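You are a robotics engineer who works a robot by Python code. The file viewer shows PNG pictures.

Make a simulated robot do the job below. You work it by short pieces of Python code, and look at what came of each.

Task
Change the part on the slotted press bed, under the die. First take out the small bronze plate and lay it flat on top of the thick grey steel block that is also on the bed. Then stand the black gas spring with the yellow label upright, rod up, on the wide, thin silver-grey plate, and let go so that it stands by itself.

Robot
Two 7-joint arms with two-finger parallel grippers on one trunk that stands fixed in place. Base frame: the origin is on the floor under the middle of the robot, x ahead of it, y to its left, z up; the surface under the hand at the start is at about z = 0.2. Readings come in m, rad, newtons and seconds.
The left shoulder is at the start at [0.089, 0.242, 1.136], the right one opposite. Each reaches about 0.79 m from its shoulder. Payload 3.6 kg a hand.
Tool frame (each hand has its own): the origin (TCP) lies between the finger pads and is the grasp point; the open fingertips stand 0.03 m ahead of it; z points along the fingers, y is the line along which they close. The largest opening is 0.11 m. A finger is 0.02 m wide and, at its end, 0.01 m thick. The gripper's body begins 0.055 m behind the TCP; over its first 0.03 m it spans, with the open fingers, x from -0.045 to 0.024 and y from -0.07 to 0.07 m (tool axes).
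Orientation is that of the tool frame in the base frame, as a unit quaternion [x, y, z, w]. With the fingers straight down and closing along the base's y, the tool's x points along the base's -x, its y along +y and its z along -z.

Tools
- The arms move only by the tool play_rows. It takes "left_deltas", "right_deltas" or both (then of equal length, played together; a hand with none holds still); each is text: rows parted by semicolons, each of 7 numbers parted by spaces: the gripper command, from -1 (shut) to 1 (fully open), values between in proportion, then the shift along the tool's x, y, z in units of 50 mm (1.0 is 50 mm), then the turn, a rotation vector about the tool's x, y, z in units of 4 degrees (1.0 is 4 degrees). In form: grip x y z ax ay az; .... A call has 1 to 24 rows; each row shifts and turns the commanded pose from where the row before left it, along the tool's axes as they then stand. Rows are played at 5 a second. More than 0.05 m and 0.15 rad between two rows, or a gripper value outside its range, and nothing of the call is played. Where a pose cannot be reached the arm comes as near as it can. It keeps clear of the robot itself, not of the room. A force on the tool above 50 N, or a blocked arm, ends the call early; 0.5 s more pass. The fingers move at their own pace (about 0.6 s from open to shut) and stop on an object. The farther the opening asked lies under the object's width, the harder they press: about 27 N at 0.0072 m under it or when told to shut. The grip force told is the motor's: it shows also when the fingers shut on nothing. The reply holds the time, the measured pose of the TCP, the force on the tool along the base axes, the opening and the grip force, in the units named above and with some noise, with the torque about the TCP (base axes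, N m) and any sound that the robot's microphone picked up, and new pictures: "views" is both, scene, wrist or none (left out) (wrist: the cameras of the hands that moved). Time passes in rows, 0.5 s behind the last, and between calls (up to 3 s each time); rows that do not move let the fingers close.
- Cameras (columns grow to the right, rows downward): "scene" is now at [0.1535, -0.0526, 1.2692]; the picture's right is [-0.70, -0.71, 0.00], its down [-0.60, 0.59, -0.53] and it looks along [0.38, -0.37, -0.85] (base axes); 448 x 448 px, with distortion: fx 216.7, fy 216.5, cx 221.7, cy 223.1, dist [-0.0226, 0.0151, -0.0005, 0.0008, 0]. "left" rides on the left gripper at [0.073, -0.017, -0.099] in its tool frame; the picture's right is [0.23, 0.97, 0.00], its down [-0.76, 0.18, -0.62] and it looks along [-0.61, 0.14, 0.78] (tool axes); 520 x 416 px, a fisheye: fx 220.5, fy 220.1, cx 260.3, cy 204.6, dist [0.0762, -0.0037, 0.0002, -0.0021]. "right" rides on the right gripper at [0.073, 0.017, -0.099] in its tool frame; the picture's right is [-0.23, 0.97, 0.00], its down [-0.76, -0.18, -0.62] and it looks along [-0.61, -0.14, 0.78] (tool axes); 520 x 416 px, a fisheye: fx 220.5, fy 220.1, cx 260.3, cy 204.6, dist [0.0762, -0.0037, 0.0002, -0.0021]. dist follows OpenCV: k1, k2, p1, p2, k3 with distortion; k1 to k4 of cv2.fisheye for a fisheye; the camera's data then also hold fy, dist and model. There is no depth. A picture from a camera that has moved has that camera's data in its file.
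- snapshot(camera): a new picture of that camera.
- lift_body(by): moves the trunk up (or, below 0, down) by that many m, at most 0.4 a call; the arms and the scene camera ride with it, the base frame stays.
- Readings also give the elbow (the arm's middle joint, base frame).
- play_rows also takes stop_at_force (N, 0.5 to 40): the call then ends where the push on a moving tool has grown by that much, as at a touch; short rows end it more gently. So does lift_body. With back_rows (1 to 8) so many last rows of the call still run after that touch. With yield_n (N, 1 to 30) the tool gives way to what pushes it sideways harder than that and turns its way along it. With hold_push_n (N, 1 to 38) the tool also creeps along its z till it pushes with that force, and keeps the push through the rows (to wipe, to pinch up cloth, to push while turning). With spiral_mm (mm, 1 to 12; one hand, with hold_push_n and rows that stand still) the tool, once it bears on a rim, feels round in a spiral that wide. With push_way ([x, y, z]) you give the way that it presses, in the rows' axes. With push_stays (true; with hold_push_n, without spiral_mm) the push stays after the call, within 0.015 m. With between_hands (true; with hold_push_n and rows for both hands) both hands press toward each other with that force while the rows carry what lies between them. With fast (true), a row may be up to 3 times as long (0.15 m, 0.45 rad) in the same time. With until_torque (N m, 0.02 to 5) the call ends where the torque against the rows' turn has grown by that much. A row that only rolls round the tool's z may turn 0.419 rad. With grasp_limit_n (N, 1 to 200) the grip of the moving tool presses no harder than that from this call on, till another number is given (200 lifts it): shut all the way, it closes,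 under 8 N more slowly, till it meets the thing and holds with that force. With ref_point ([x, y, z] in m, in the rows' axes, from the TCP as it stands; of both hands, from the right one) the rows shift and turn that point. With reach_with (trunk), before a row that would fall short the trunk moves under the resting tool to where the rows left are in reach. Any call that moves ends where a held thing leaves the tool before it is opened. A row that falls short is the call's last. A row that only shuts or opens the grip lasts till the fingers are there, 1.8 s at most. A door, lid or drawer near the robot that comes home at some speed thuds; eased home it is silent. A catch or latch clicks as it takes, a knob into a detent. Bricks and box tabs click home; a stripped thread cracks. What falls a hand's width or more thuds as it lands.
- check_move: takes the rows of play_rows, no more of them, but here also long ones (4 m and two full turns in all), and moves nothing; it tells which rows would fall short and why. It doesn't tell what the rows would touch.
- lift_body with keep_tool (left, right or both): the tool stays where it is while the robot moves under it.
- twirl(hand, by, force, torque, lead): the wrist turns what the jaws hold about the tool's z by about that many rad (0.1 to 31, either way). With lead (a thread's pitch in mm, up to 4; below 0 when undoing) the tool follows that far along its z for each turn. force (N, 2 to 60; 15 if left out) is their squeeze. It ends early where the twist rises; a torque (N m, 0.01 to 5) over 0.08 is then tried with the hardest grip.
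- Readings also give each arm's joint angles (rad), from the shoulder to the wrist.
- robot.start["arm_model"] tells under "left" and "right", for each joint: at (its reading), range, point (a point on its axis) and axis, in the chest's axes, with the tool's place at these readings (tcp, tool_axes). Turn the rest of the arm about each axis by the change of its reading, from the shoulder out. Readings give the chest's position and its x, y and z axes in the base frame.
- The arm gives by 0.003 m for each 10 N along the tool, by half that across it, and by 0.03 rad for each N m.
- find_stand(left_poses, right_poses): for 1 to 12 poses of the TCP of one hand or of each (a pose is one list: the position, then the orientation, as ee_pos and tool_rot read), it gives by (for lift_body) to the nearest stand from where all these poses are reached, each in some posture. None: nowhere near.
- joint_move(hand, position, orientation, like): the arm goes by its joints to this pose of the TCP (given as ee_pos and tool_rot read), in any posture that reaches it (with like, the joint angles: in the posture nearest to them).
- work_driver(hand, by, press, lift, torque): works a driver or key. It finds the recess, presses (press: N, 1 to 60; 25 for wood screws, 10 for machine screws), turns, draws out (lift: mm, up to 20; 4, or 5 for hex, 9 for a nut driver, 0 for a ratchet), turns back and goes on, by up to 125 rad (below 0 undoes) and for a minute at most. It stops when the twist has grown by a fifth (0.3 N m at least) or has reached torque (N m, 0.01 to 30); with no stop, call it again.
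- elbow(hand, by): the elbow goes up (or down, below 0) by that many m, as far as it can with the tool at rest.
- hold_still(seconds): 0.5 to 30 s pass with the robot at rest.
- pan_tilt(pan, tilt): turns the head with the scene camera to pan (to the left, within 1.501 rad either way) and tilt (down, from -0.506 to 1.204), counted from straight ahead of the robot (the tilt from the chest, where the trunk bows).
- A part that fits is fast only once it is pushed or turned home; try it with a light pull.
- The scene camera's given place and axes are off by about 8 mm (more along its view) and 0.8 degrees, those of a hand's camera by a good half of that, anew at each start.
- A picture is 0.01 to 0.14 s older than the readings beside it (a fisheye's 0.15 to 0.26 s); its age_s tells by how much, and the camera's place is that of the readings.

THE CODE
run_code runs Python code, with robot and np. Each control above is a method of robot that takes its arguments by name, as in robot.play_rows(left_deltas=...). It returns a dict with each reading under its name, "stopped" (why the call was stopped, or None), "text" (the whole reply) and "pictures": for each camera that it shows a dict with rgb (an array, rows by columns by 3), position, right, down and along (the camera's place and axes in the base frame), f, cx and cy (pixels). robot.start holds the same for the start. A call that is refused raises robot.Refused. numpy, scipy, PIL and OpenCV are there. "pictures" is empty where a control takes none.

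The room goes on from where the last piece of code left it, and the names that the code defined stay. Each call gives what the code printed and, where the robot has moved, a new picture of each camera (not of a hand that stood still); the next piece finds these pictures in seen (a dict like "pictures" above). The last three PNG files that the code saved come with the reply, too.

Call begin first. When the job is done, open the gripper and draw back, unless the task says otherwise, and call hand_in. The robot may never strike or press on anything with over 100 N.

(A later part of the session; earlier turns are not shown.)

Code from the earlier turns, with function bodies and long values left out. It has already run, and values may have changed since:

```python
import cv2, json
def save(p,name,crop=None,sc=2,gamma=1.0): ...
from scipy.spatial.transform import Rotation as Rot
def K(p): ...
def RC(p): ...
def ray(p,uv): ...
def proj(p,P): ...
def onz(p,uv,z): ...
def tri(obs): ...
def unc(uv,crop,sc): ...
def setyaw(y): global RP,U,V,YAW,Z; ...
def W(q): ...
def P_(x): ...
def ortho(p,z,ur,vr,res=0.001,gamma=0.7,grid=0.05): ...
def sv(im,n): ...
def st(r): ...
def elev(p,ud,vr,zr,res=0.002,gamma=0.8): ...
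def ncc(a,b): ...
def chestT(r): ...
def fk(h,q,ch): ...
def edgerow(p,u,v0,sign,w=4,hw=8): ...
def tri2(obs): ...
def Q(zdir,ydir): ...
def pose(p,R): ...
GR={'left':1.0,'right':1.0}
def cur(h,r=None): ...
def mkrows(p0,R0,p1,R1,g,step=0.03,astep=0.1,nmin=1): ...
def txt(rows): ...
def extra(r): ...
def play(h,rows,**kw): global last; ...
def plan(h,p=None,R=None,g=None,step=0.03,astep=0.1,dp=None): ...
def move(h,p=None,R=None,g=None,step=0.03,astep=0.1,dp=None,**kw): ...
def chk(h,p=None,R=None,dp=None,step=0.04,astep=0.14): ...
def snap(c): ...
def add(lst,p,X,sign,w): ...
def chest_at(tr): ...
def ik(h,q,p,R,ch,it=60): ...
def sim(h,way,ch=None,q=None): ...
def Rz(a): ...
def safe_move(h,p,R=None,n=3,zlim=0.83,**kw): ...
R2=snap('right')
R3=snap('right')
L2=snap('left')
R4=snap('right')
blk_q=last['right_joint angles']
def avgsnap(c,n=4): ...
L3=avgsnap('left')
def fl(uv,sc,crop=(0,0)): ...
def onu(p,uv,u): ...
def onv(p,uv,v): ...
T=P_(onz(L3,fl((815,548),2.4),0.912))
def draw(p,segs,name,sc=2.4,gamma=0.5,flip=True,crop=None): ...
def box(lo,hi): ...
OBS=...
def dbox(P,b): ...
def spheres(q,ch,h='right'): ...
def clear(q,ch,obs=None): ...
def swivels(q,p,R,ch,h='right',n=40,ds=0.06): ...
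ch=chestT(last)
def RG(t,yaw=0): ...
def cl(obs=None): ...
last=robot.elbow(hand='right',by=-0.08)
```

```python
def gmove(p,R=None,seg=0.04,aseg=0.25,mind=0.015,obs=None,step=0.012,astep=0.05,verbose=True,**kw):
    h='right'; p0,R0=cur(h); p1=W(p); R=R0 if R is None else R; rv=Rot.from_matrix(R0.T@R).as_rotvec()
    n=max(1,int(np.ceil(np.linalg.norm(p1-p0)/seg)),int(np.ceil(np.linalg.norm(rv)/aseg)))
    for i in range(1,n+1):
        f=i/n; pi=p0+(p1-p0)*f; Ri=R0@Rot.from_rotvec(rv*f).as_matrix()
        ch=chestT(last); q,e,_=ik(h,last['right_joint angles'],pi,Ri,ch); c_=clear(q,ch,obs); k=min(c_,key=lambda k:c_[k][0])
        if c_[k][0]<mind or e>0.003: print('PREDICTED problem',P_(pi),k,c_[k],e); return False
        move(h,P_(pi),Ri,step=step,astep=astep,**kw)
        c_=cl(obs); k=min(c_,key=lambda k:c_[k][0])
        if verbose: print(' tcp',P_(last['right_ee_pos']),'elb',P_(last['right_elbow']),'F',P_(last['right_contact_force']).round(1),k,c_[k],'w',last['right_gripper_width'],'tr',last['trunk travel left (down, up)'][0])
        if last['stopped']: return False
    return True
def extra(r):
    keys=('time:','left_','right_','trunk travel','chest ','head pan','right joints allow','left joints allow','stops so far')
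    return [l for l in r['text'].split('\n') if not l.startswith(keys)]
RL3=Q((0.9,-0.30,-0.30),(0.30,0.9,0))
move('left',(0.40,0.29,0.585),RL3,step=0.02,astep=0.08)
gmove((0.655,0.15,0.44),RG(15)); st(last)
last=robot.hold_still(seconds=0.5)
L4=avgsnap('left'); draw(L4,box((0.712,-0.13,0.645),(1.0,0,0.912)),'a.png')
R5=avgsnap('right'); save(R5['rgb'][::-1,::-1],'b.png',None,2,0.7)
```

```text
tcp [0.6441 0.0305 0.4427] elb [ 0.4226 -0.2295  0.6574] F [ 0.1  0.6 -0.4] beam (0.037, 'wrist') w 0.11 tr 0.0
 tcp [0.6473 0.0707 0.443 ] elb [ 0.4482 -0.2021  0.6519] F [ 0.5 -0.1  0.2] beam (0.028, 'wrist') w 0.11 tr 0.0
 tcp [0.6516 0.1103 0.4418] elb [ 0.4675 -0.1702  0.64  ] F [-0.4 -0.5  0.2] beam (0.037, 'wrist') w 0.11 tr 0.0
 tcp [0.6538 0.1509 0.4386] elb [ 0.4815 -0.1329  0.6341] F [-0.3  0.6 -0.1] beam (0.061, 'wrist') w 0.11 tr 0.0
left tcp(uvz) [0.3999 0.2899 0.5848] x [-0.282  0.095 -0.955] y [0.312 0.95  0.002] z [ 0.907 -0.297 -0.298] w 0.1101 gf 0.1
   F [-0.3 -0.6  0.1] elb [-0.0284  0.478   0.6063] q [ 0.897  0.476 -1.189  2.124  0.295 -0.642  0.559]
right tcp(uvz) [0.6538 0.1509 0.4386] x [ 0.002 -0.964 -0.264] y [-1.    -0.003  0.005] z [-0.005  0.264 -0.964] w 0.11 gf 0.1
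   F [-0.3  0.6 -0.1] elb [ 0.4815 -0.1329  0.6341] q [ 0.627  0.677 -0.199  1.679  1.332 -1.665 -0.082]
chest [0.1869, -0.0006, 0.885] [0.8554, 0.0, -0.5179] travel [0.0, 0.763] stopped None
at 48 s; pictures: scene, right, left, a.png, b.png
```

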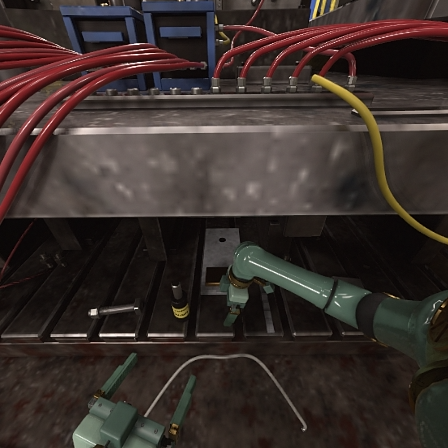

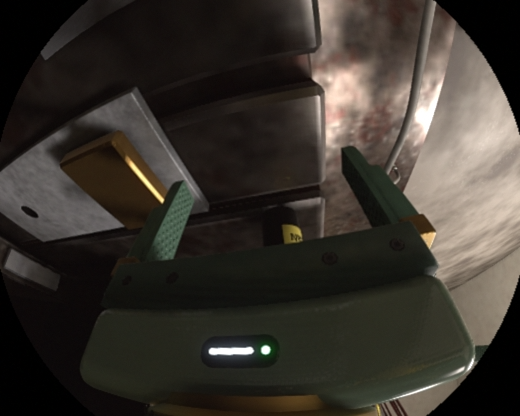

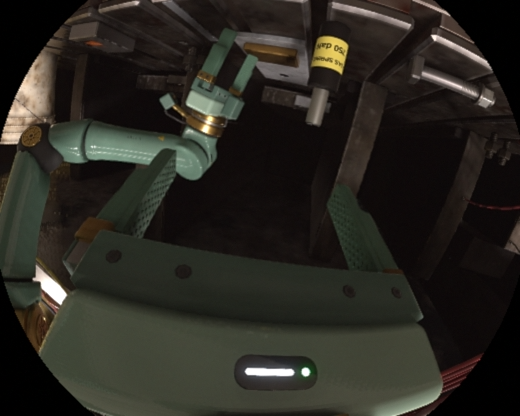

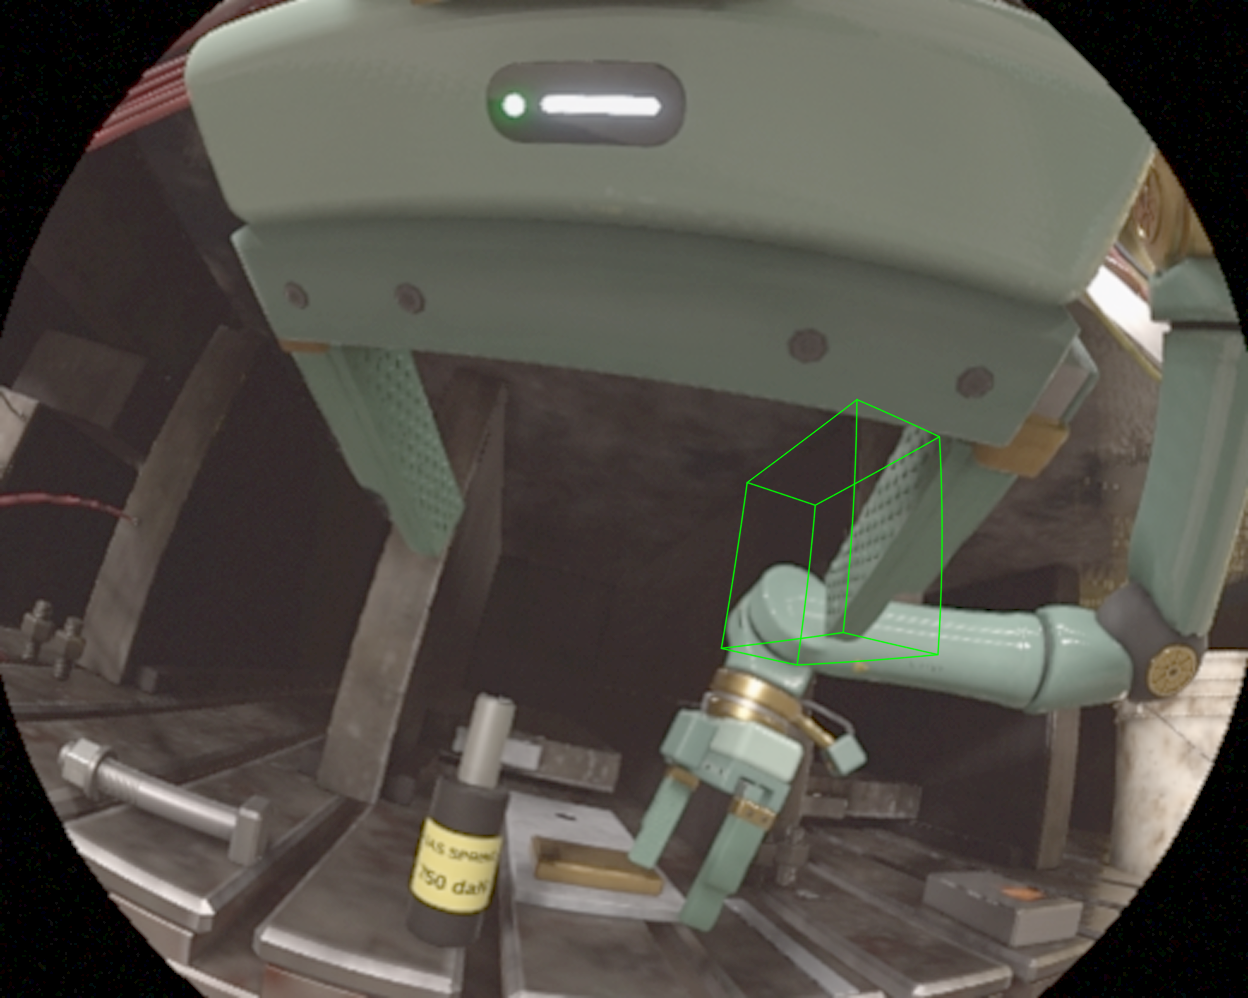

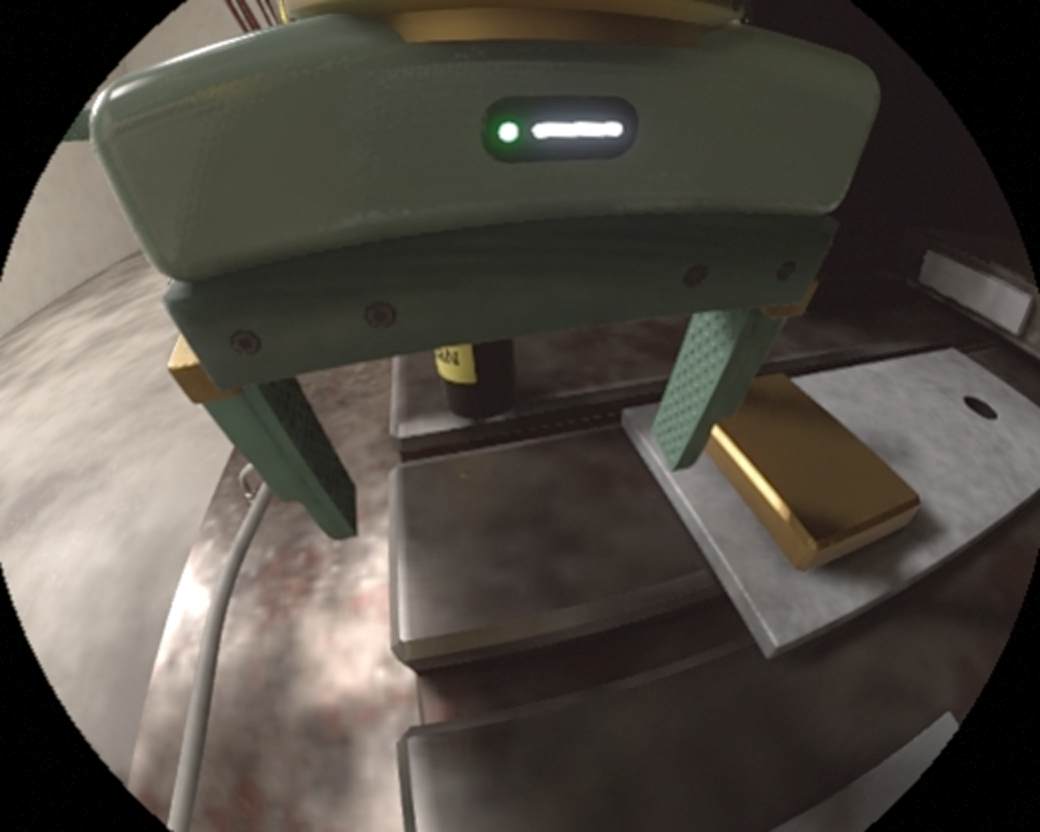

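```python
last=robot.elbow(hand='right',by=-0.03); print(extra(last)); print(P_(last['right_elbow']),last['right_joint angles'])
ok=gmove((0.797,0.165,0.435),RG(15),seg=0.03); st(last)
last=robot.hold_still(seconds=0.5)
R6=avgsnap('right'); save(R6['rgb'][::-1,::-1],'a.png',None,2,0.7)
sv(np.hstack([ortho(p,0.378,(0.70,0.88),(0.07,0.27),res=0.0003,grid=0.01) for p in (R5,R6)]),'b.png')
L5=avgsnap('left'); save(L5['rgb'][::-1,::-1],'c.png',(160,180,440,416),4,0.55)
```

```text
[]
[ 0.4484 -0.1018  0.6014] [0.602, 0.473, 0.014, 1.677, 1.258, -1.866, -0.155]
 tcp [0.6832 0.1524 0.4387] elb [ 0.4644 -0.086   0.606 ] F [ 0.5 -0.2  0.3] beam (0.052, 'wrist') w 0.11 tr 0.0
 tcp [0.7121 0.1553 0.4355] elb [ 0.4844 -0.0719  0.6166] F [-0.6  0.2 -0.5] beam (0.045, 'fore') w 0.11 tr 0.0
 tcp [0.7391 0.1597 0.4361] elb [ 0.5024 -0.0513  0.6277] F [-0.3  0.   0.9] beam (0.036, 'fore') w 0.11 tr 0.0
 tcp [0.7674 0.1618 0.4362] elb [ 0.5214 -0.0365  0.64  ] F [-0.4 -0.1  0.7] beam (0.027, 'fore') w 0.11 tr 0.0
 tcp [0.7987 0.1644 0.4333] elb [ 0.5399 -0.0142  0.6615] F [ 0.1  0.6 -0.1] beam (0.02, 'fore') w 0.11 tr 0.0
left tcp(uvz) [0.3999 0.2899 0.5848] x [-0.284  0.096 -0.954] y [0.314 0.949 0.003] z [ 0.906 -0.299 -0.299] w 0.1101 gf 0.1
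   F [ 0.   0.3 -0.1] elb [-0.0249  0.4788  0.6049] q [ 0.897  0.476 -1.19   2.121  0.293 -0.639  0.557]
right tcp(uvz) [0.7987 0.1644 0.4333] x [ 0.002 -0.965 -0.262] y [-1.    -0.002 -0.001] z [ 0.     0.262 -0.965] w 0.11 gf 0.1
   F [ 0.1  0.6 -0.1] elb [ 0.5399 -0.0142  0.6615] q [ 1.119  0.496 -0.056  0.888  1.178 -1.656 -0.593]
chest [0.1867, -0.0006, 0.8855] [0.8559, 0.0001, -0.5172] travel [0.0, 0.763] stopped None
at 56 s; pictures: scene, right, a.png, b.png, c.png
```

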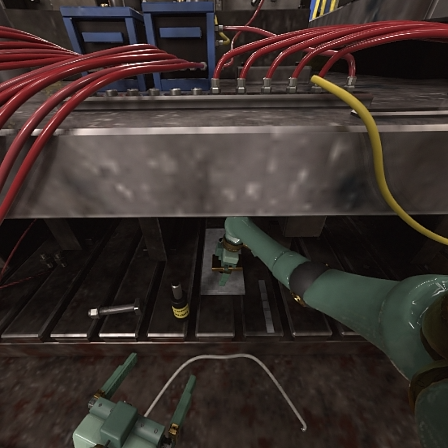

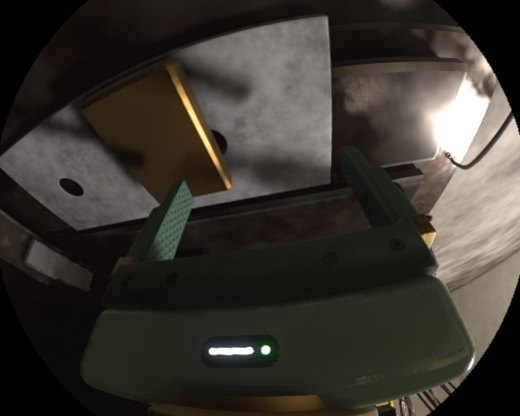

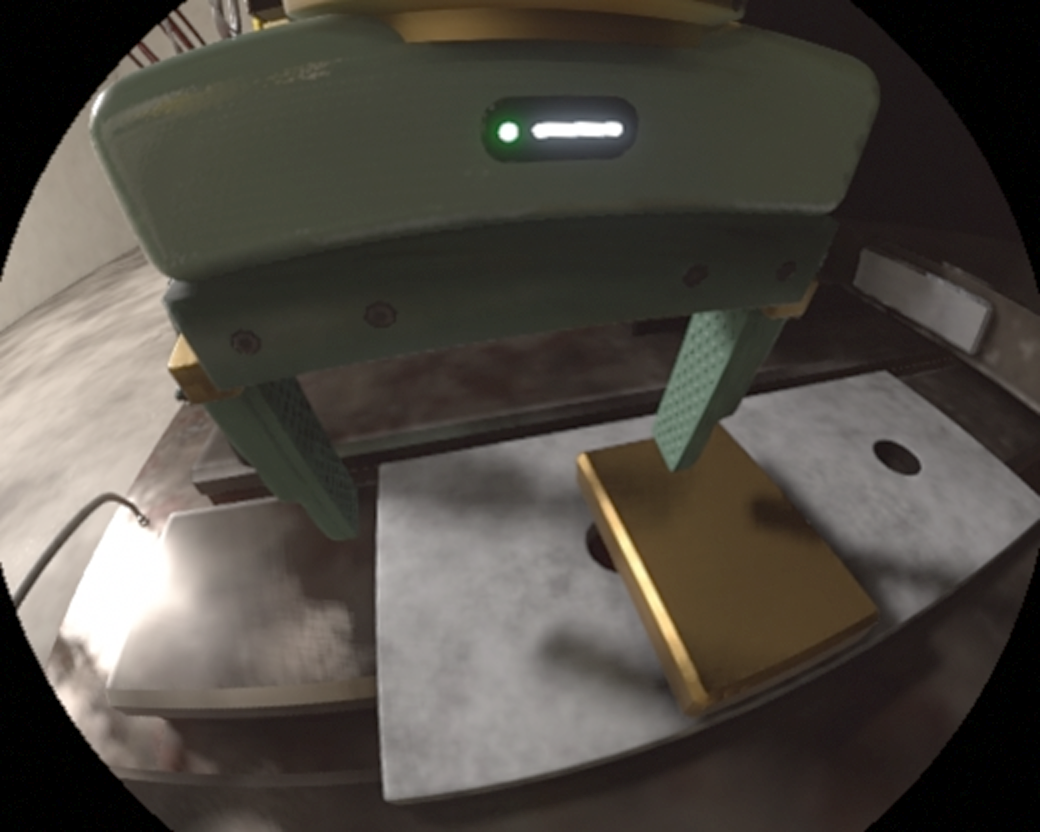

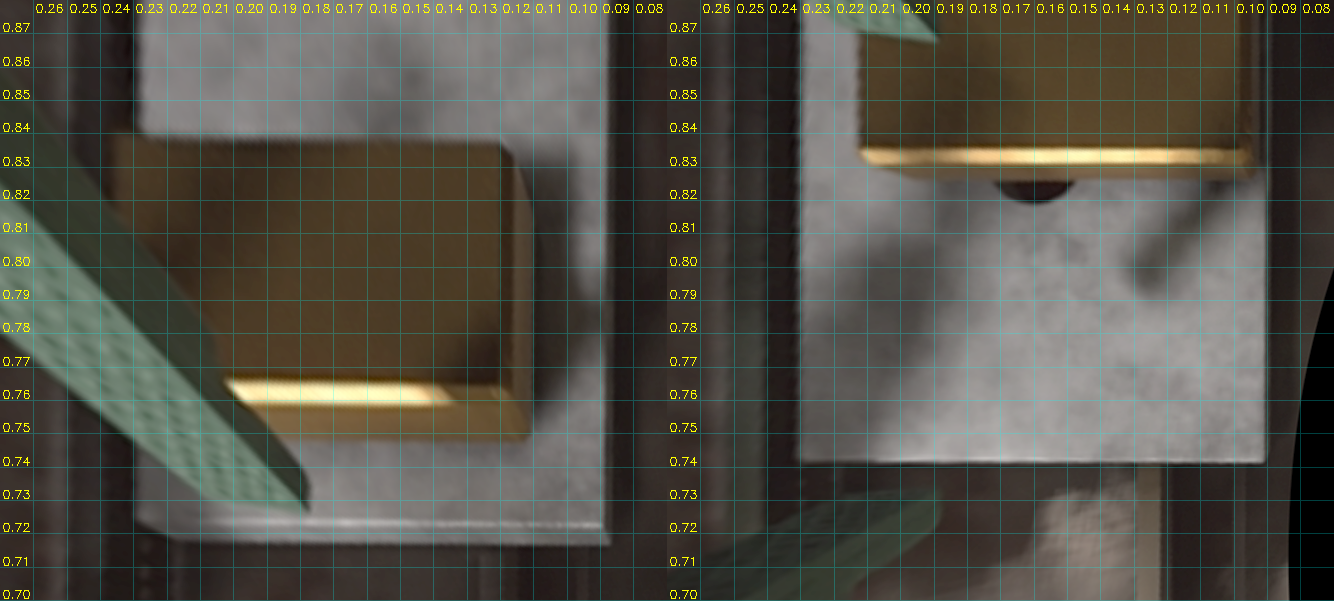

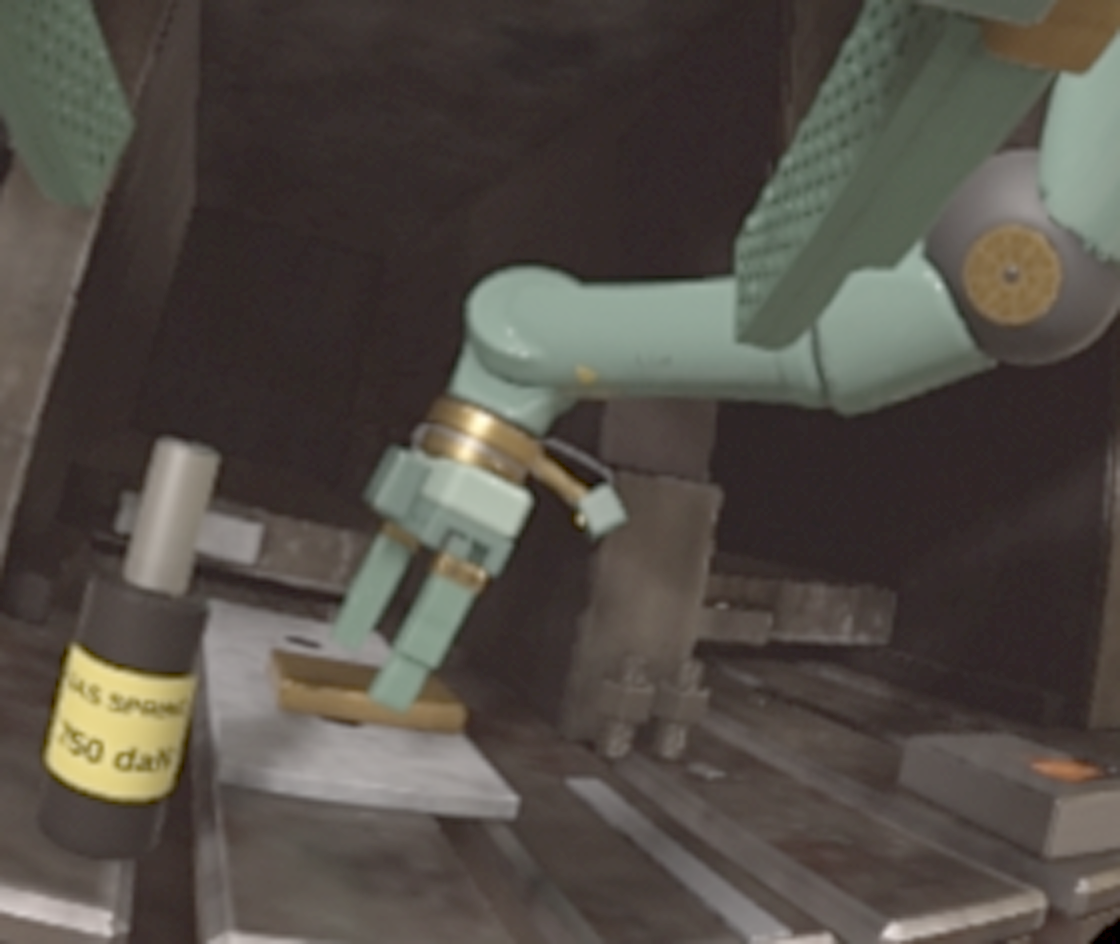

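```python
last=robot.hold_still(seconds=2.0); print(extra(last), P_(last['right_contact_force']))
R7=avgsnap('right')
d=np.abs(R7['rgb'].astype(float)-R6['rgb']).mean(2); print('diff',d.mean(),np.percentile(d,99.9))
def T_(obs):
    X,e=tri(obs); return P_(X),e
print('silver FR top',T_([(R4,fl((431,530),2)),(R5,fl((775,648),2)),(R6,fl((386,797),2))]))
print('silver FL top',T_([(R5,fl((625,411),2)),(R6,fl((380,465),2))]))
print('silver BL top',T_([(R5,fl((952,348),2)),(R6,fl((886,371),2)),(R4,fl((598,326),2))]))
print('hole',T_([(R5,fl((980,407),2)),(R6,fl((897,457),2)),(R4,fl((573,348),2)),(R3,fl((491,348),2))]))
print('old bronze BR top',T_([(R5,fl((919,498),2)),(R4,fl((505,420),2)),(R3,fl((433,417),2))]))
print('old bronze BL top',T_([(R5,fl((785,374),2)),(R4,fl((413,386),2)),(R3,fl((342,393),2))]))
sv(ortho(R7,0.378,(0.78,0.98),(0.05,0.27),res=0.0003,grid=0.01),'a.png')
sv(ortho(R7,0.358,(0.70,1.2),(0.03,0.3),res=0.0005,grid=0.02),'b.png')
```

```text
[] [ 0.7756 -0.2202  0.2   ]
diff 1.4007319403353056 34.89366666667047
silver FR top (array([0.737 , 0.0944, 0.3558]), [[2.4, -0.8], [-2.1, 0.6], [-2.6, -1.6]])
silver FL top (array([0.737 , 0.2516, 0.3593]), [[0.1, 0.6], [-0.1, -0.6]])
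silver BL top (array([1.293 , 0.3241, 0.2851]), [[-0.6, -4.3], [-11.1, -1.3], [8.8, 0.6]])
hole (array([1.0282, 0.1738, 0.3564]), [[-0.9, 0.8], [-2.1, 1.5], [0.7, -1.1], [0.3, -0.9]])
old bronze BR top (array([0.8517, 0.1238, 0.3685]), [[-0.6, 0.8], [-0.2, -0.3], [0.2, -0.4]])
old bronze BL top (array([0.8557, 0.2455, 0.3695]), [[-0.5, 0.7], [0.1, 0.2], [-0.1, -0.7]])
at 58 s; pictures: scene, a.png, b.png
```

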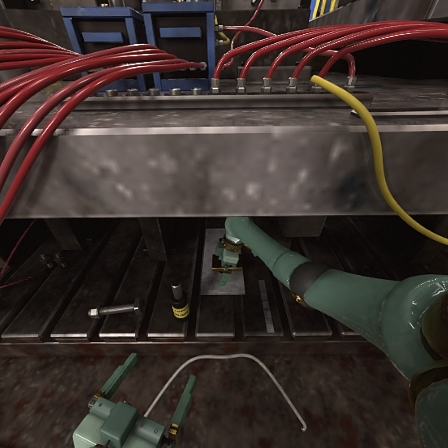

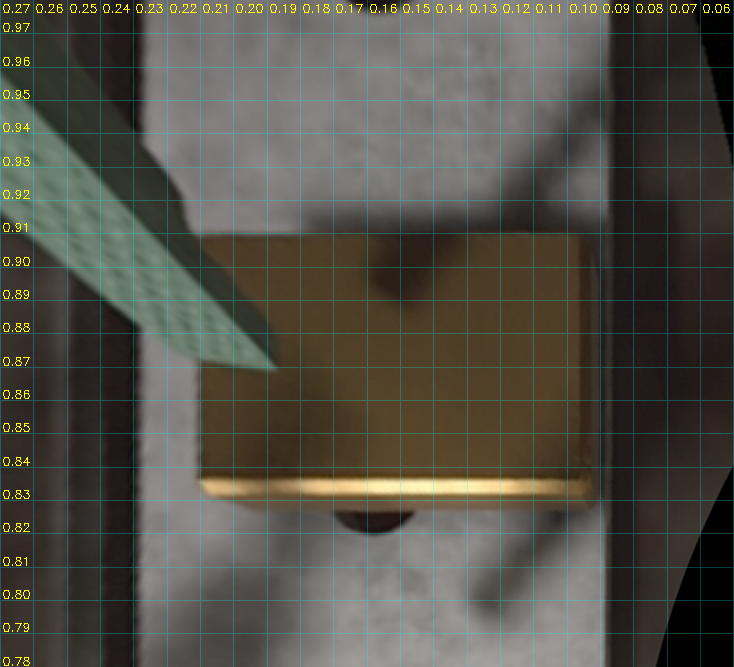

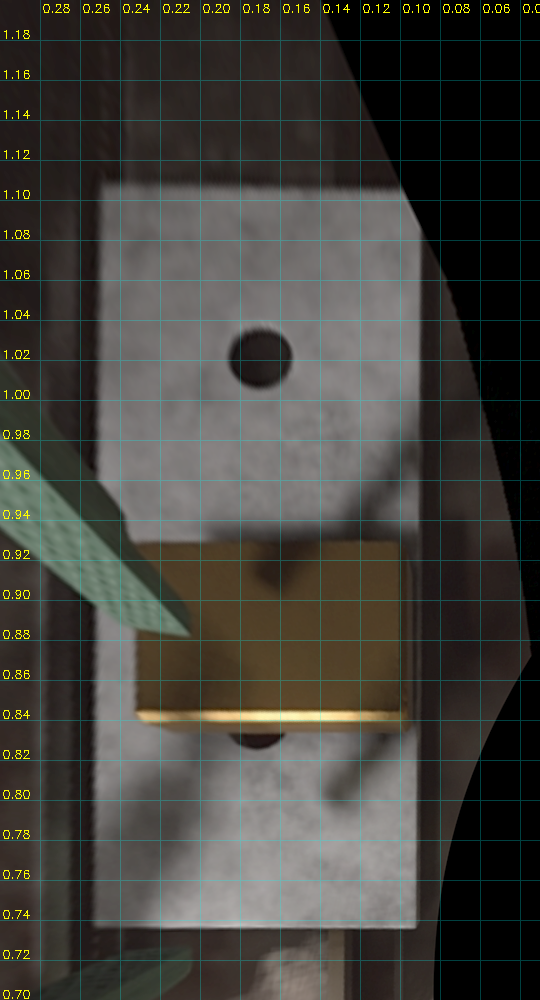

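```python
def RF(phi,yaw):
    a=np.radians(phi); return Rz(yaw)@Q((np.sin(a),0,-np.cos(a)),(0,1,0))
print('spring near-right base',P_(onz(R5,fl((482,418),2),0.35)))
OBS['spring']=((0.63,0.272,0.35),(0.69,0.335,0.525))
Rd=RF(35,8)
chk('right',(0.81,0.158,0.435),Rd); 
ok=gmove((0.81,0.158,0.435),Rd,seg=0.03,aseg=0.3,mind=0.012)
GR['right']=0.1
if ok: ok=gmove((0.868,0.154,0.42),Rd,seg=0.03)
last=robot.hold_still(seconds=1.0); st(last); print(cl())
R8=avgsnap('right'); save(R8['rgb'][::-1,::-1],'a.png',None,2,0.7)
L6=avgsnap('left'); save(L6['rgb'][::-1,::-1],'b.png',(160,180,440,416),4,0.55)
sv(ortho(R8,0.374,(0.72,0.98),(0.03,0.29),res=0.0004,grid=0.02),'c.png')
```

```text
spring near-right base [0.6535 0.2827 0.35  ]
check 11 every row is in reach
 tcp [0.7993 0.1618 0.435 ] elb [ 0.5229 -0.0298  0.6423] F [-0.2  0.4 -0.3] beam (0.023, 'fore') w 0.11 tr 0.0
 tcp [0.8032 0.1628 0.4364] elb [ 0.5089 -0.0401  0.6282] F [-0.1 -0.8  0.2] beam (0.034, 'fore') w 0.11 tr 0.0
 tcp [0.8057 0.1612 0.4351] elb [ 0.4819 -0.0338  0.6139] F [-0.1  0.9  1.1] beam (0.053, 'fore') w 0.11 tr 0.0
 tcp [0.8064 0.1577 0.4343] elb [ 0.4653 -0.0253  0.6021] F [-0.  -0.6 -0.2] spring (0.066, 'body') w 0.11 tr 0.0
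 tcp [0.8091 0.1589 0.4364] elb [0.4519 0.0012 0.5958] F [-0.6  0.1 -0.7] spring (0.061, 'body') w 0.11 tr 0.0
 tcp [0.8312 0.1549 0.4307] elb [ 0.4688 -0.0006  0.6077] F [-0.4  0.1 -0.6] spring (0.078, 'body') w 0.0605 tr 0.0
 tcp [0.8473 0.1557 0.426 ] elb [0.4858 0.0088 0.6181] F [-0.1  0.4  0.2] post (0.084, 'body') w 0.0605 tr 0.0
 tcp [0.8692 0.1551 0.4198] elb [0.5058 0.0157 0.6356] F [0.1 0.2 0.1] post (0.071, 'body') w 0.0605 tr 0.0
left tcp(uvz) [0.3999 0.2899 0.5847] x [-0.284  0.096 -0.954] y [0.314 0.949 0.003] z [ 0.906 -0.299 -0.299] w 0.1101 gf 0.0
   F [ 0.2 -0.2 -0.2] elb [-0.0293  0.4778  0.6095] q [ 0.897  0.476 -1.19   2.119  0.293 -0.635  0.557]
right tcp(uvz) [0.8689 0.1551 0.4196] x [-0.811 -0.115 -0.574] y [-0.145  0.989  0.007] z [ 0.567  0.089 -0.819] w 0.0605 gf 0.0
   F [ 0.1 -0.1 -1.5] elb [0.5058 0.0157 0.6356] q [ 1.047  0.316  0.147  0.911  0.253 -1.045  0.698]
chest [0.1855, -0.0009, 0.8875] [0.8565, 0.0001, -0.5162] travel [0.0, 0.763] stopped None
{'beam': (0.074, 'fore'), 'die': (0.082, 'upper'), 'post': (0.072, 'body'), 'studs': (0.079, 'body'), 'postL': (0.161, 'body'), 'spring': (0.102, 'cam')}
at 69 s; pictures: scene, right, a.png, b.png, c.png
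```

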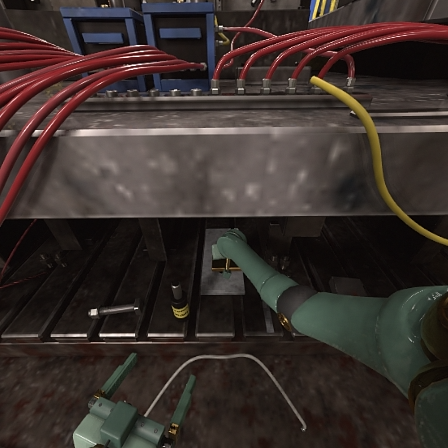

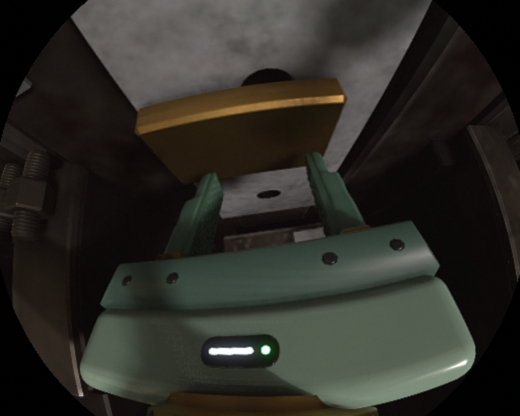

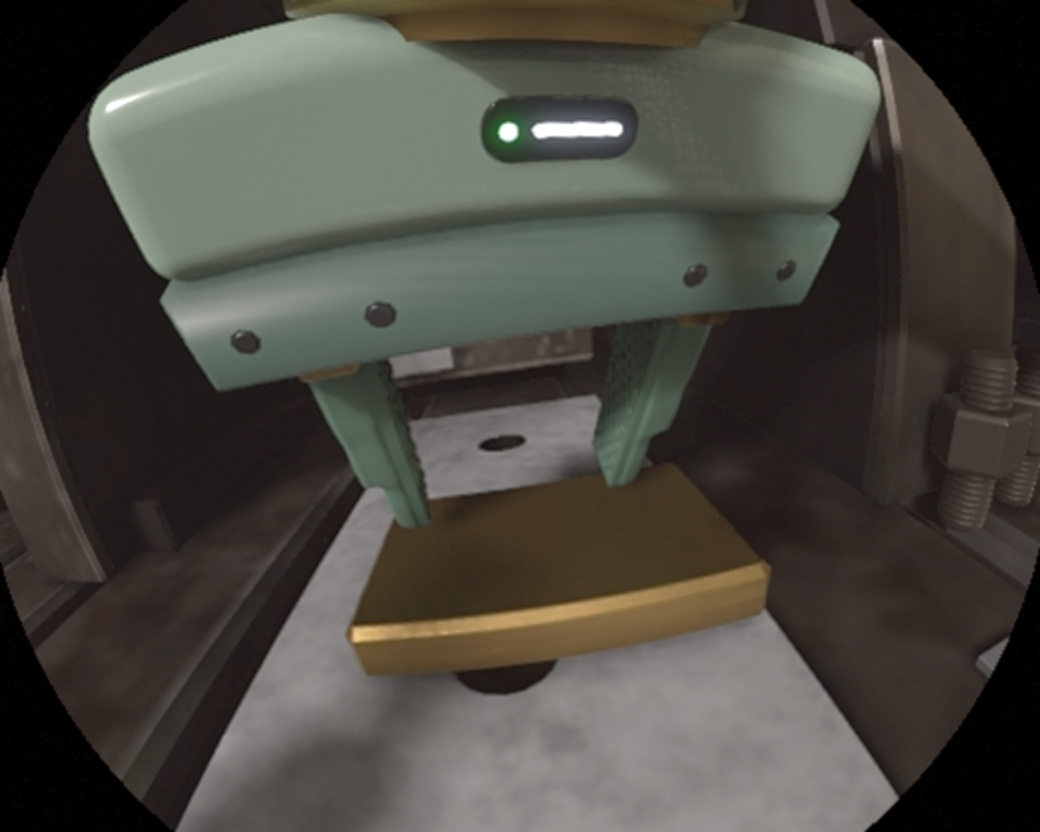

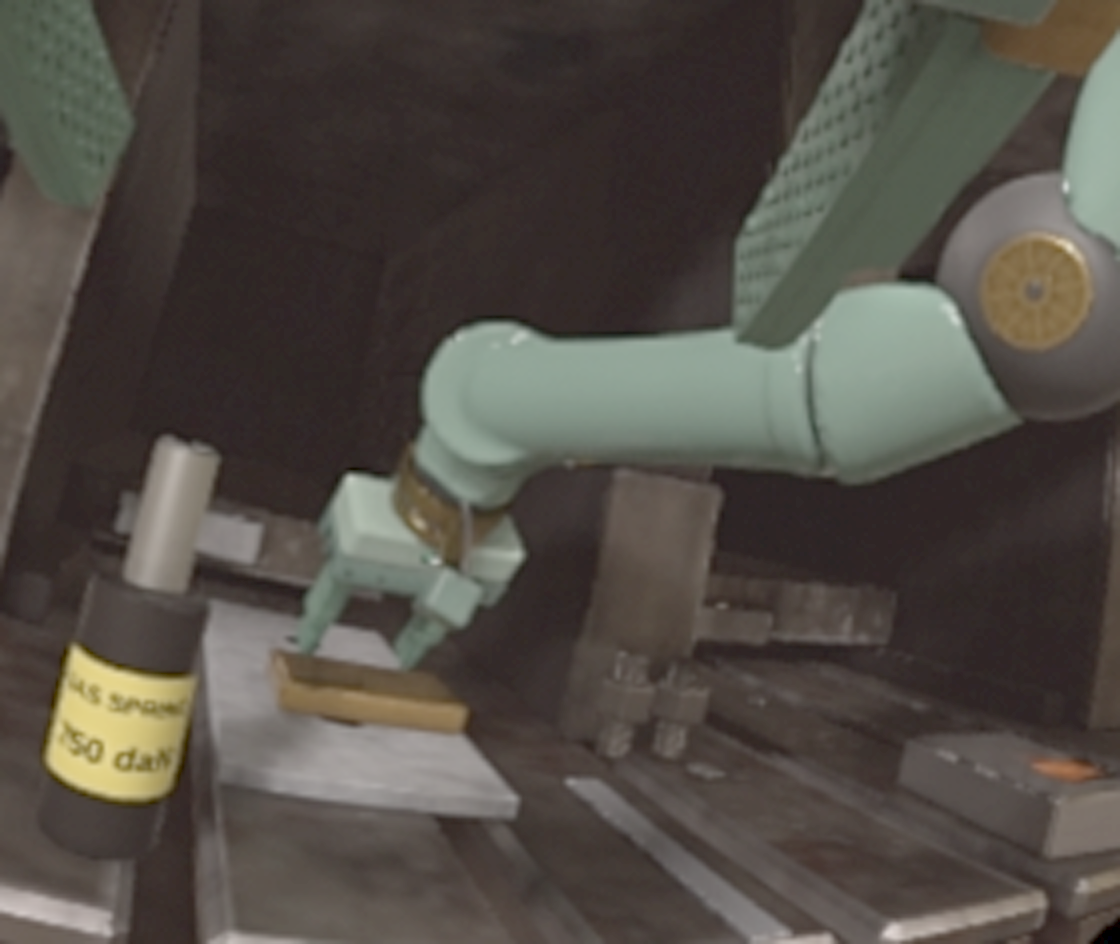

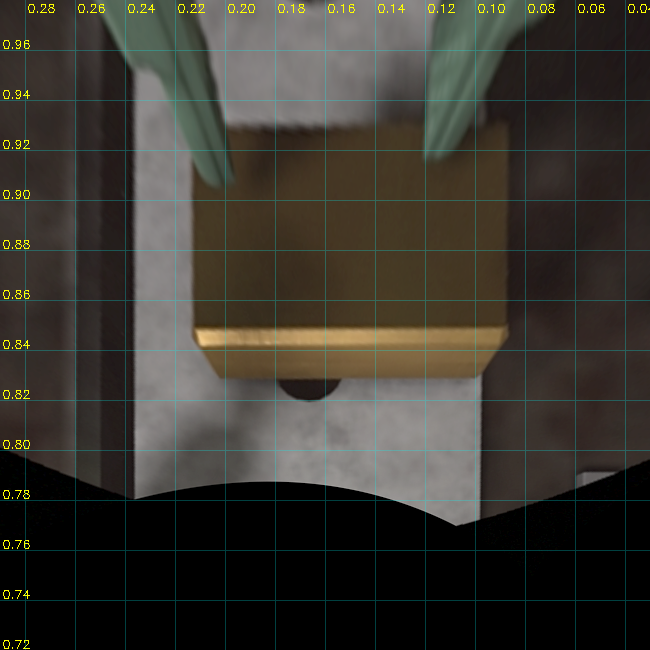

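```python
move('right',(0.869,0.150,0.418),Rd,step=0.005)
move('right',dp=(0,0,-0.022),step=0.002,stop_at_force=4)
last=robot.hold_still(seconds=0.6); st(last); print(last['right_torque'])
p,R=cur('right'); print('tip corner',P_(p+R@np.array([0.01,0,0.03])))
```

```text
>> ["stopped in row 5 (right hand): the force on the tool changed by as much as was asked; the commanded pose now lies on the row's line, as far along as the tool got"]
STOPPED stopped in row 5 (right hand): the force on the tool changed by as much as was asked; the commanded pose now lies on the row's line, as far along as the tool got
left tcp(uvz) [0.3999 0.29   0.5849] x [-0.284  0.096 -0.954] y [0.314 0.949 0.003] z [ 0.906 -0.299 -0.299] w 0.1101 gf 0.1
   F [-0.6 -0.7 -0.1] elb [-0.0288  0.4776  0.6101] q [ 0.897  0.476 -1.19   2.119  0.293 -0.635  0.557]
right tcp(uvz) [0.8682 0.1527 0.4127] x [-0.811 -0.112 -0.575] y [-0.136  0.991 -0.001] z [ 0.57   0.077 -0.818] w 0.0606 gf 0.1
   F [ 0.7 -0.1  3.4] elb [0.5061 0.0138 0.6346] q [ 1.047  0.318  0.141  0.883  0.232 -1.019  0.707]
chest [0.1854, -0.0008, 0.8875] [0.8566, 0.0001, -0.516] travel [-0.001, 0.762] stopped None
[-0.03, -0.05, 0.0]
tip corner [0.8772 0.1539 0.3824]
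at 72 s; pictures: scene, right
```

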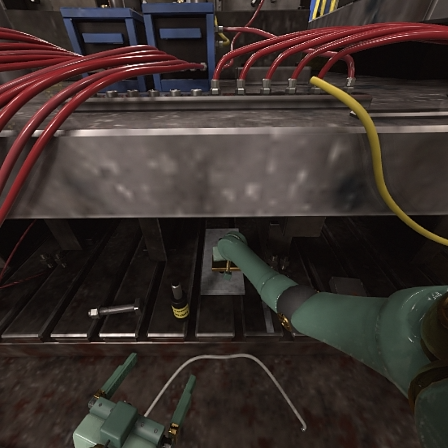

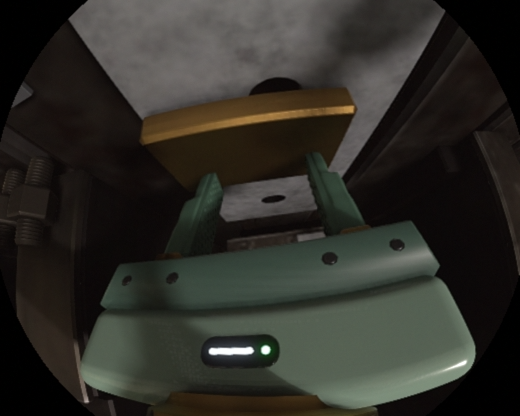

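```python
def F(): return P_(last['right_contact_force']).round(1)
def rel(dp,n,g=None,still=0,**kw):
    p0,R0=cur('right'); rows=mkrows(p0,R0,p0+W(dp),R0,GR['right'] if g is None else g,1,1,nmin=n)
    rows+= [[rows[-1][0],0,0,0,0,0,0]]*still
    return play('right',rows,**kw)
for i in range(6):
    rel((0,0,-0.0015),1,still=3); print(P_(last['right_ee_pos']),F())
    if F()[2]>16: break
rel((-0.02,0.004,0),8,still=3); print(P_(last['right_ee_pos']),F(),last['right_torque'])
R9=avgsnap('right',2)
sv(np.hstack([ortho(p,0.379,(0.72,0.98),(0.03,0.29),res=0.0004,grid=0.02) for p in (R8,R9)]),'c.png')
```

```text
[0.8682 0.1527 0.4127] [-0.9 -1.3  4.6]
[0.8682 0.1527 0.4127] [-1.4 -1.8  6.9]
[0.8682 0.1527 0.4127] [-3.9 -2.4 10.8]
[0.8682 0.1527 0.4126] [-3.6 -2.5 11.6]
[0.8681 0.1528 0.4126] [-5.  -3.1 15.5]
[0.8681 0.1528 0.4126] [-5.6 -4.3 17.7]
[0.8507 0.1547 0.4118] [ 7.3 -3.  15.7] [-0.26, -0.27, -0.02]
at 80 s; pictures: scene, right, c.png
```

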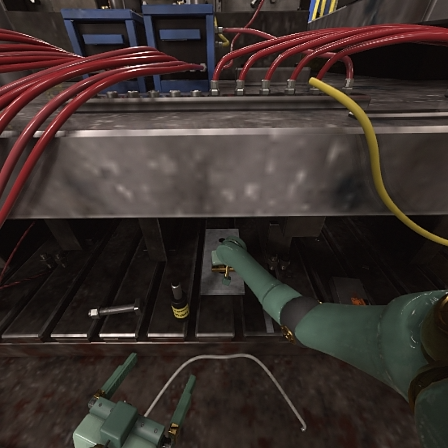

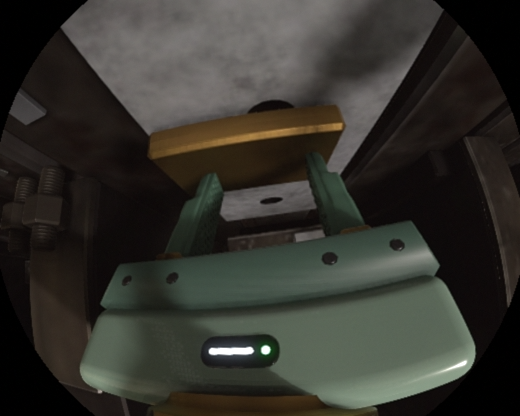

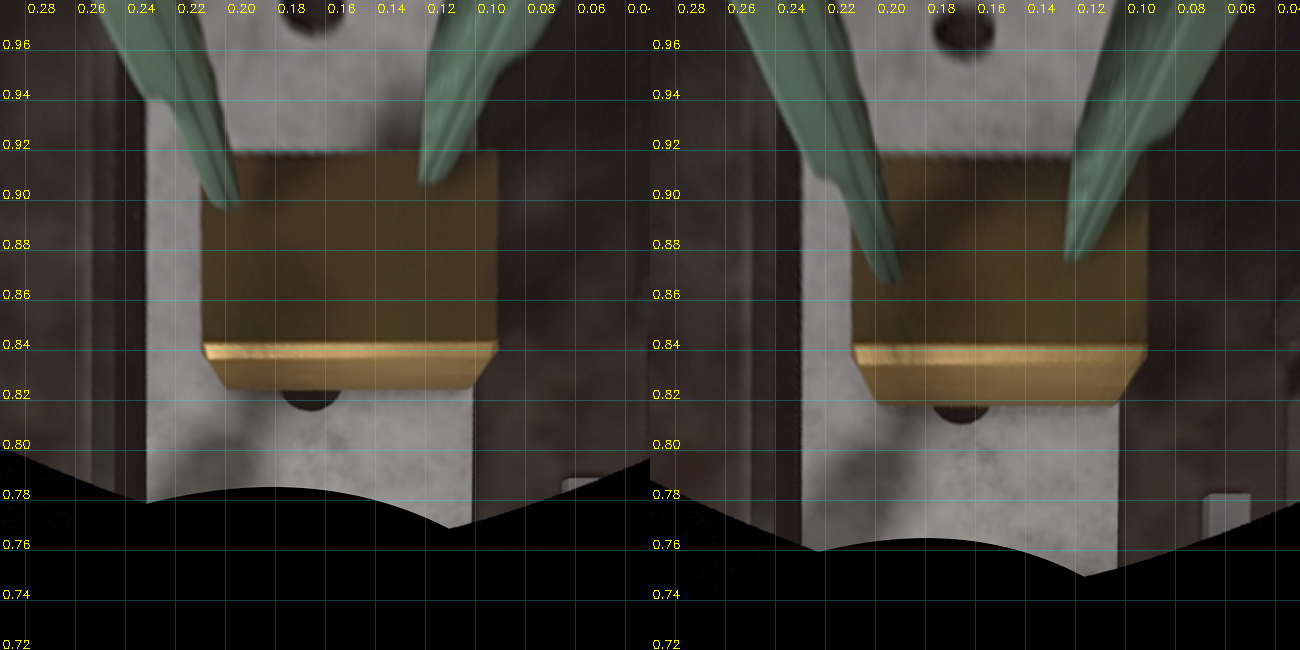

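```python
rel((0.003,0,0.022),6,still=2); print(P_(last['right_ee_pos']),F())
print('post corner',P_(onz(R8,fl((868,495),2),0.35)),'stud',P_(onz(R8,fl((962,522),2),0.35)))
ch=chestT(last); sh=fk('right',last['right_joint angles'],ch)[2][1]; print('shoulder',P_(sh))
def hookpose(phi,s_,v,E=(0.914,0.381),yaw=0,gap=0.002):
    R=RF(phi,yaw); p=W((E[0],v,E[1]))-R@np.array([0.01+gap,0,0.03-s_]); return P_(p),R
for phi in (42,46,50):
    for v in (0.13,0.105):
        p,R=hookpose(phi,0.017,v); q,e,pts=ik('right',last['right_joint angles'],W(p),R,ch,200)
        print(phi,v,p,'dist %.4f'%np.linalg.norm(W(p)-0.19*R[:,2]-sh),q.round(2),'%.4f'%e,'cam',P_(W(p)+R@np.array([0.073,0.017,-0.099])),clear(q,ch,['beam','post','studs']))
        chk('right',p,R)
# finger model overlay
def fingers(r):
    p,R=cur('right',r); w=r['right_gripper_width']/2; out=[]
    for sg in (1,-1):
        for z in (0.03,0.0):
            out.append([P_(p+R@np.array(c_)) for c_ in [(0.01,sg*w,z),(-0.01,sg*w,z),(-0.01,sg*(w+0.01),z),(0.01,sg*(w+0.01),z),(0.01,sg*w,z)]])
    return out
R10=avgsnap('right',2); draw(R10,fingers(last)+box((0.836,0.091,0.359),(0.916,0.211,0.381)),'a.png',sc=4,gamma=0.7,crop=(130,140,400,360))
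```

```text
[0.8517 0.1545 0.4273] [ 0.1  0.4 -0.4]
post corner [ 0.902  -0.0081  0.35  ] stud [ 0.8611 -0.0316  0.35  ]
shoulder [ 0.3148 -0.0317  0.8779]
42 0.13 [0.9142 0.13   0.3987] dist 0.6029 [ 1.36  0.37  0.01  0.21 -0.18 -0.52  0.95] 0.0000 cam [0.7937 0.147  0.4234] {'beam': (0.06, 'fore'), 'post': (0.046, 'body'), 'studs': (0.051, 'body')}
check 2 every row is in reach
42 0.105 [0.9142 0.105  0.3987] dist 0.5966 [ 1.2   0.39  0.09  0.48 -0.03 -0.65  0.84] 0.0000 cam [0.7937 0.122  0.4234] {'beam': (0.052, 'fore'), 'post': (0.021, 'body'), 'studs': (0.028, 'body')}
check 3 every row is in reach
46 0.13 [0.913  0.13   0.3987] dist 0.5998 [ 1.24  0.35  0.05  0.4  -0.26 -0.55  1.02] 0.0000 cam [0.7911 0.147  0.4149] {'beam': (0.07, 'fore'), 'post': (0.047, 'body'), 'studs': (0.05, 'body')}
check 2 every row is in reach
46 0.105 [0.913  0.105  0.3987] dist 0.5935 [ 1.14  0.38  0.1   0.55 -0.14 -0.61  0.93] 0.0000 cam [0.7911 0.122  0.4149] {'beam': (0.062, 'fore'), 'post': (0.023, 'body'), 'studs': (0.027, 'body')}
check 3 every row is in reach
50 0.13 [0.9118 0.13   0.3985] dist 0.5979 [ 1.2   0.33  0.07  0.45 -0.41 -0.52  1.14] 0.0000 cam [0.789  0.147  0.4063] {'beam': (0.08, 'fore'), 'post': (0.048, 'body'), 'studs': (0.049, 'body')}
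check 3 every row is in reach
50 0.105 [0.9118 0.105  0.3985] dist 0.5917 [ 1.11  0.36  0.11  0.58 -0.29 -0.55  1.03] 0.0000 cam [0.789  0.122  0.4063] {'beam': (0.073, 'fore'), 'post': (0.024, 'body'), 'studs': (0.025, 'body')}
check 3 every row is in reach
at 82 s; pictures: scene, right, a.png
```

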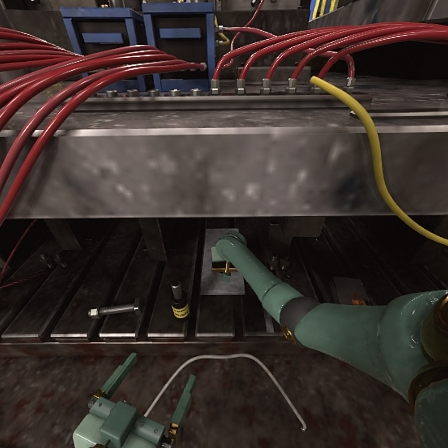

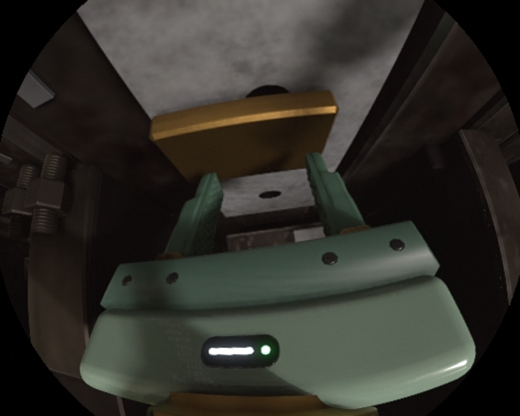

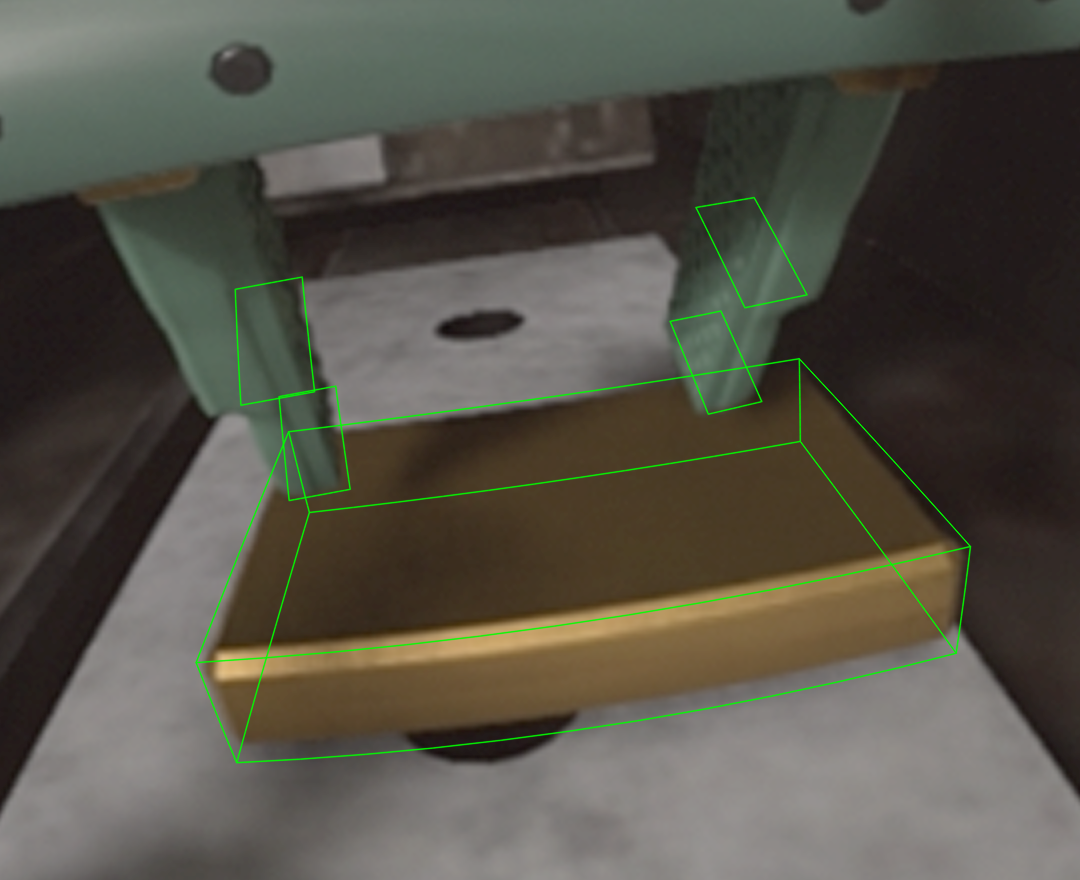

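```python
GR['right']=-0.09
p,Rh=hookpose(46,-0.016,0.129,E=(0.915,0.381))
ok=gmove(p,Rh,seg=0.03,step=0.008)
p,Rh=hookpose(46,0.018,0.129,E=(0.915,0.381))
move('right',p,Rh,step=0.003,stop_at_force=4)
last=robot.hold_still(seconds=0.6); st(last); print(p)
pp,R=cur('right'); print('tip corner',P_(pp+R@np.array([0.01,0,0.03])))
R11=avgsnap('right',2); draw(R11,fingers(last)+box((0.836,0.091,0.359),(0.916,0.211,0.381)),'a.png',sc=3,gamma=0.7,crop=(60,120,480,416))
L7=avgsnap('left'); save(L7['rgb'][::-1,::-1],'b.png',(160,220,400,416),4,0.55)
```

```text
tcp [0.8702 0.1422 0.422 ] elb [0.492  0.0053 0.6201] F [-0.  -0.3  0.8] post (0.066, 'body') w 0.0499 tr -0.001
 tcp [0.8896 0.1289 0.4214] elb [0.4994 0.0106 0.6275] F [ 0.6 -0.3  0.6] post (0.053, 'body') w 0.0499 tr -0.001
left tcp(uvz) [0.4007 0.2906 0.586 ] x [-0.284  0.096 -0.954] y [0.314 0.949 0.003] z [ 0.906 -0.299 -0.299] w 0.1101 gf 0.0
   F [0.6 0.6 0.5] elb [-0.0279  0.4799  0.6105] q [ 0.895  0.476 -1.19   2.119  0.293 -0.635  0.555]
right tcp(uvz) [0.9157 0.1276 0.3983] x [-0.694  0.002 -0.72 ] y [-0.001  1.     0.004] z [ 0.72   0.003 -0.694] w 0.0499 gf 0.0
   F [-0.4 -1.1  0.3] elb [0.5445 0.039  0.6754] q [ 1.258  0.356  0.051  0.368 -0.267 -0.529  1.019]
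chest [0.1859, -0.0014, 0.8878] [0.8565, 0.0001, -0.5162] travel [-0.001, 0.762] stopped None
[0.9147 0.129  0.398 ]
tip corner [0.9304 0.1277 0.3703]
at 87 s; pictures: scene, right, a.png, b.png
```

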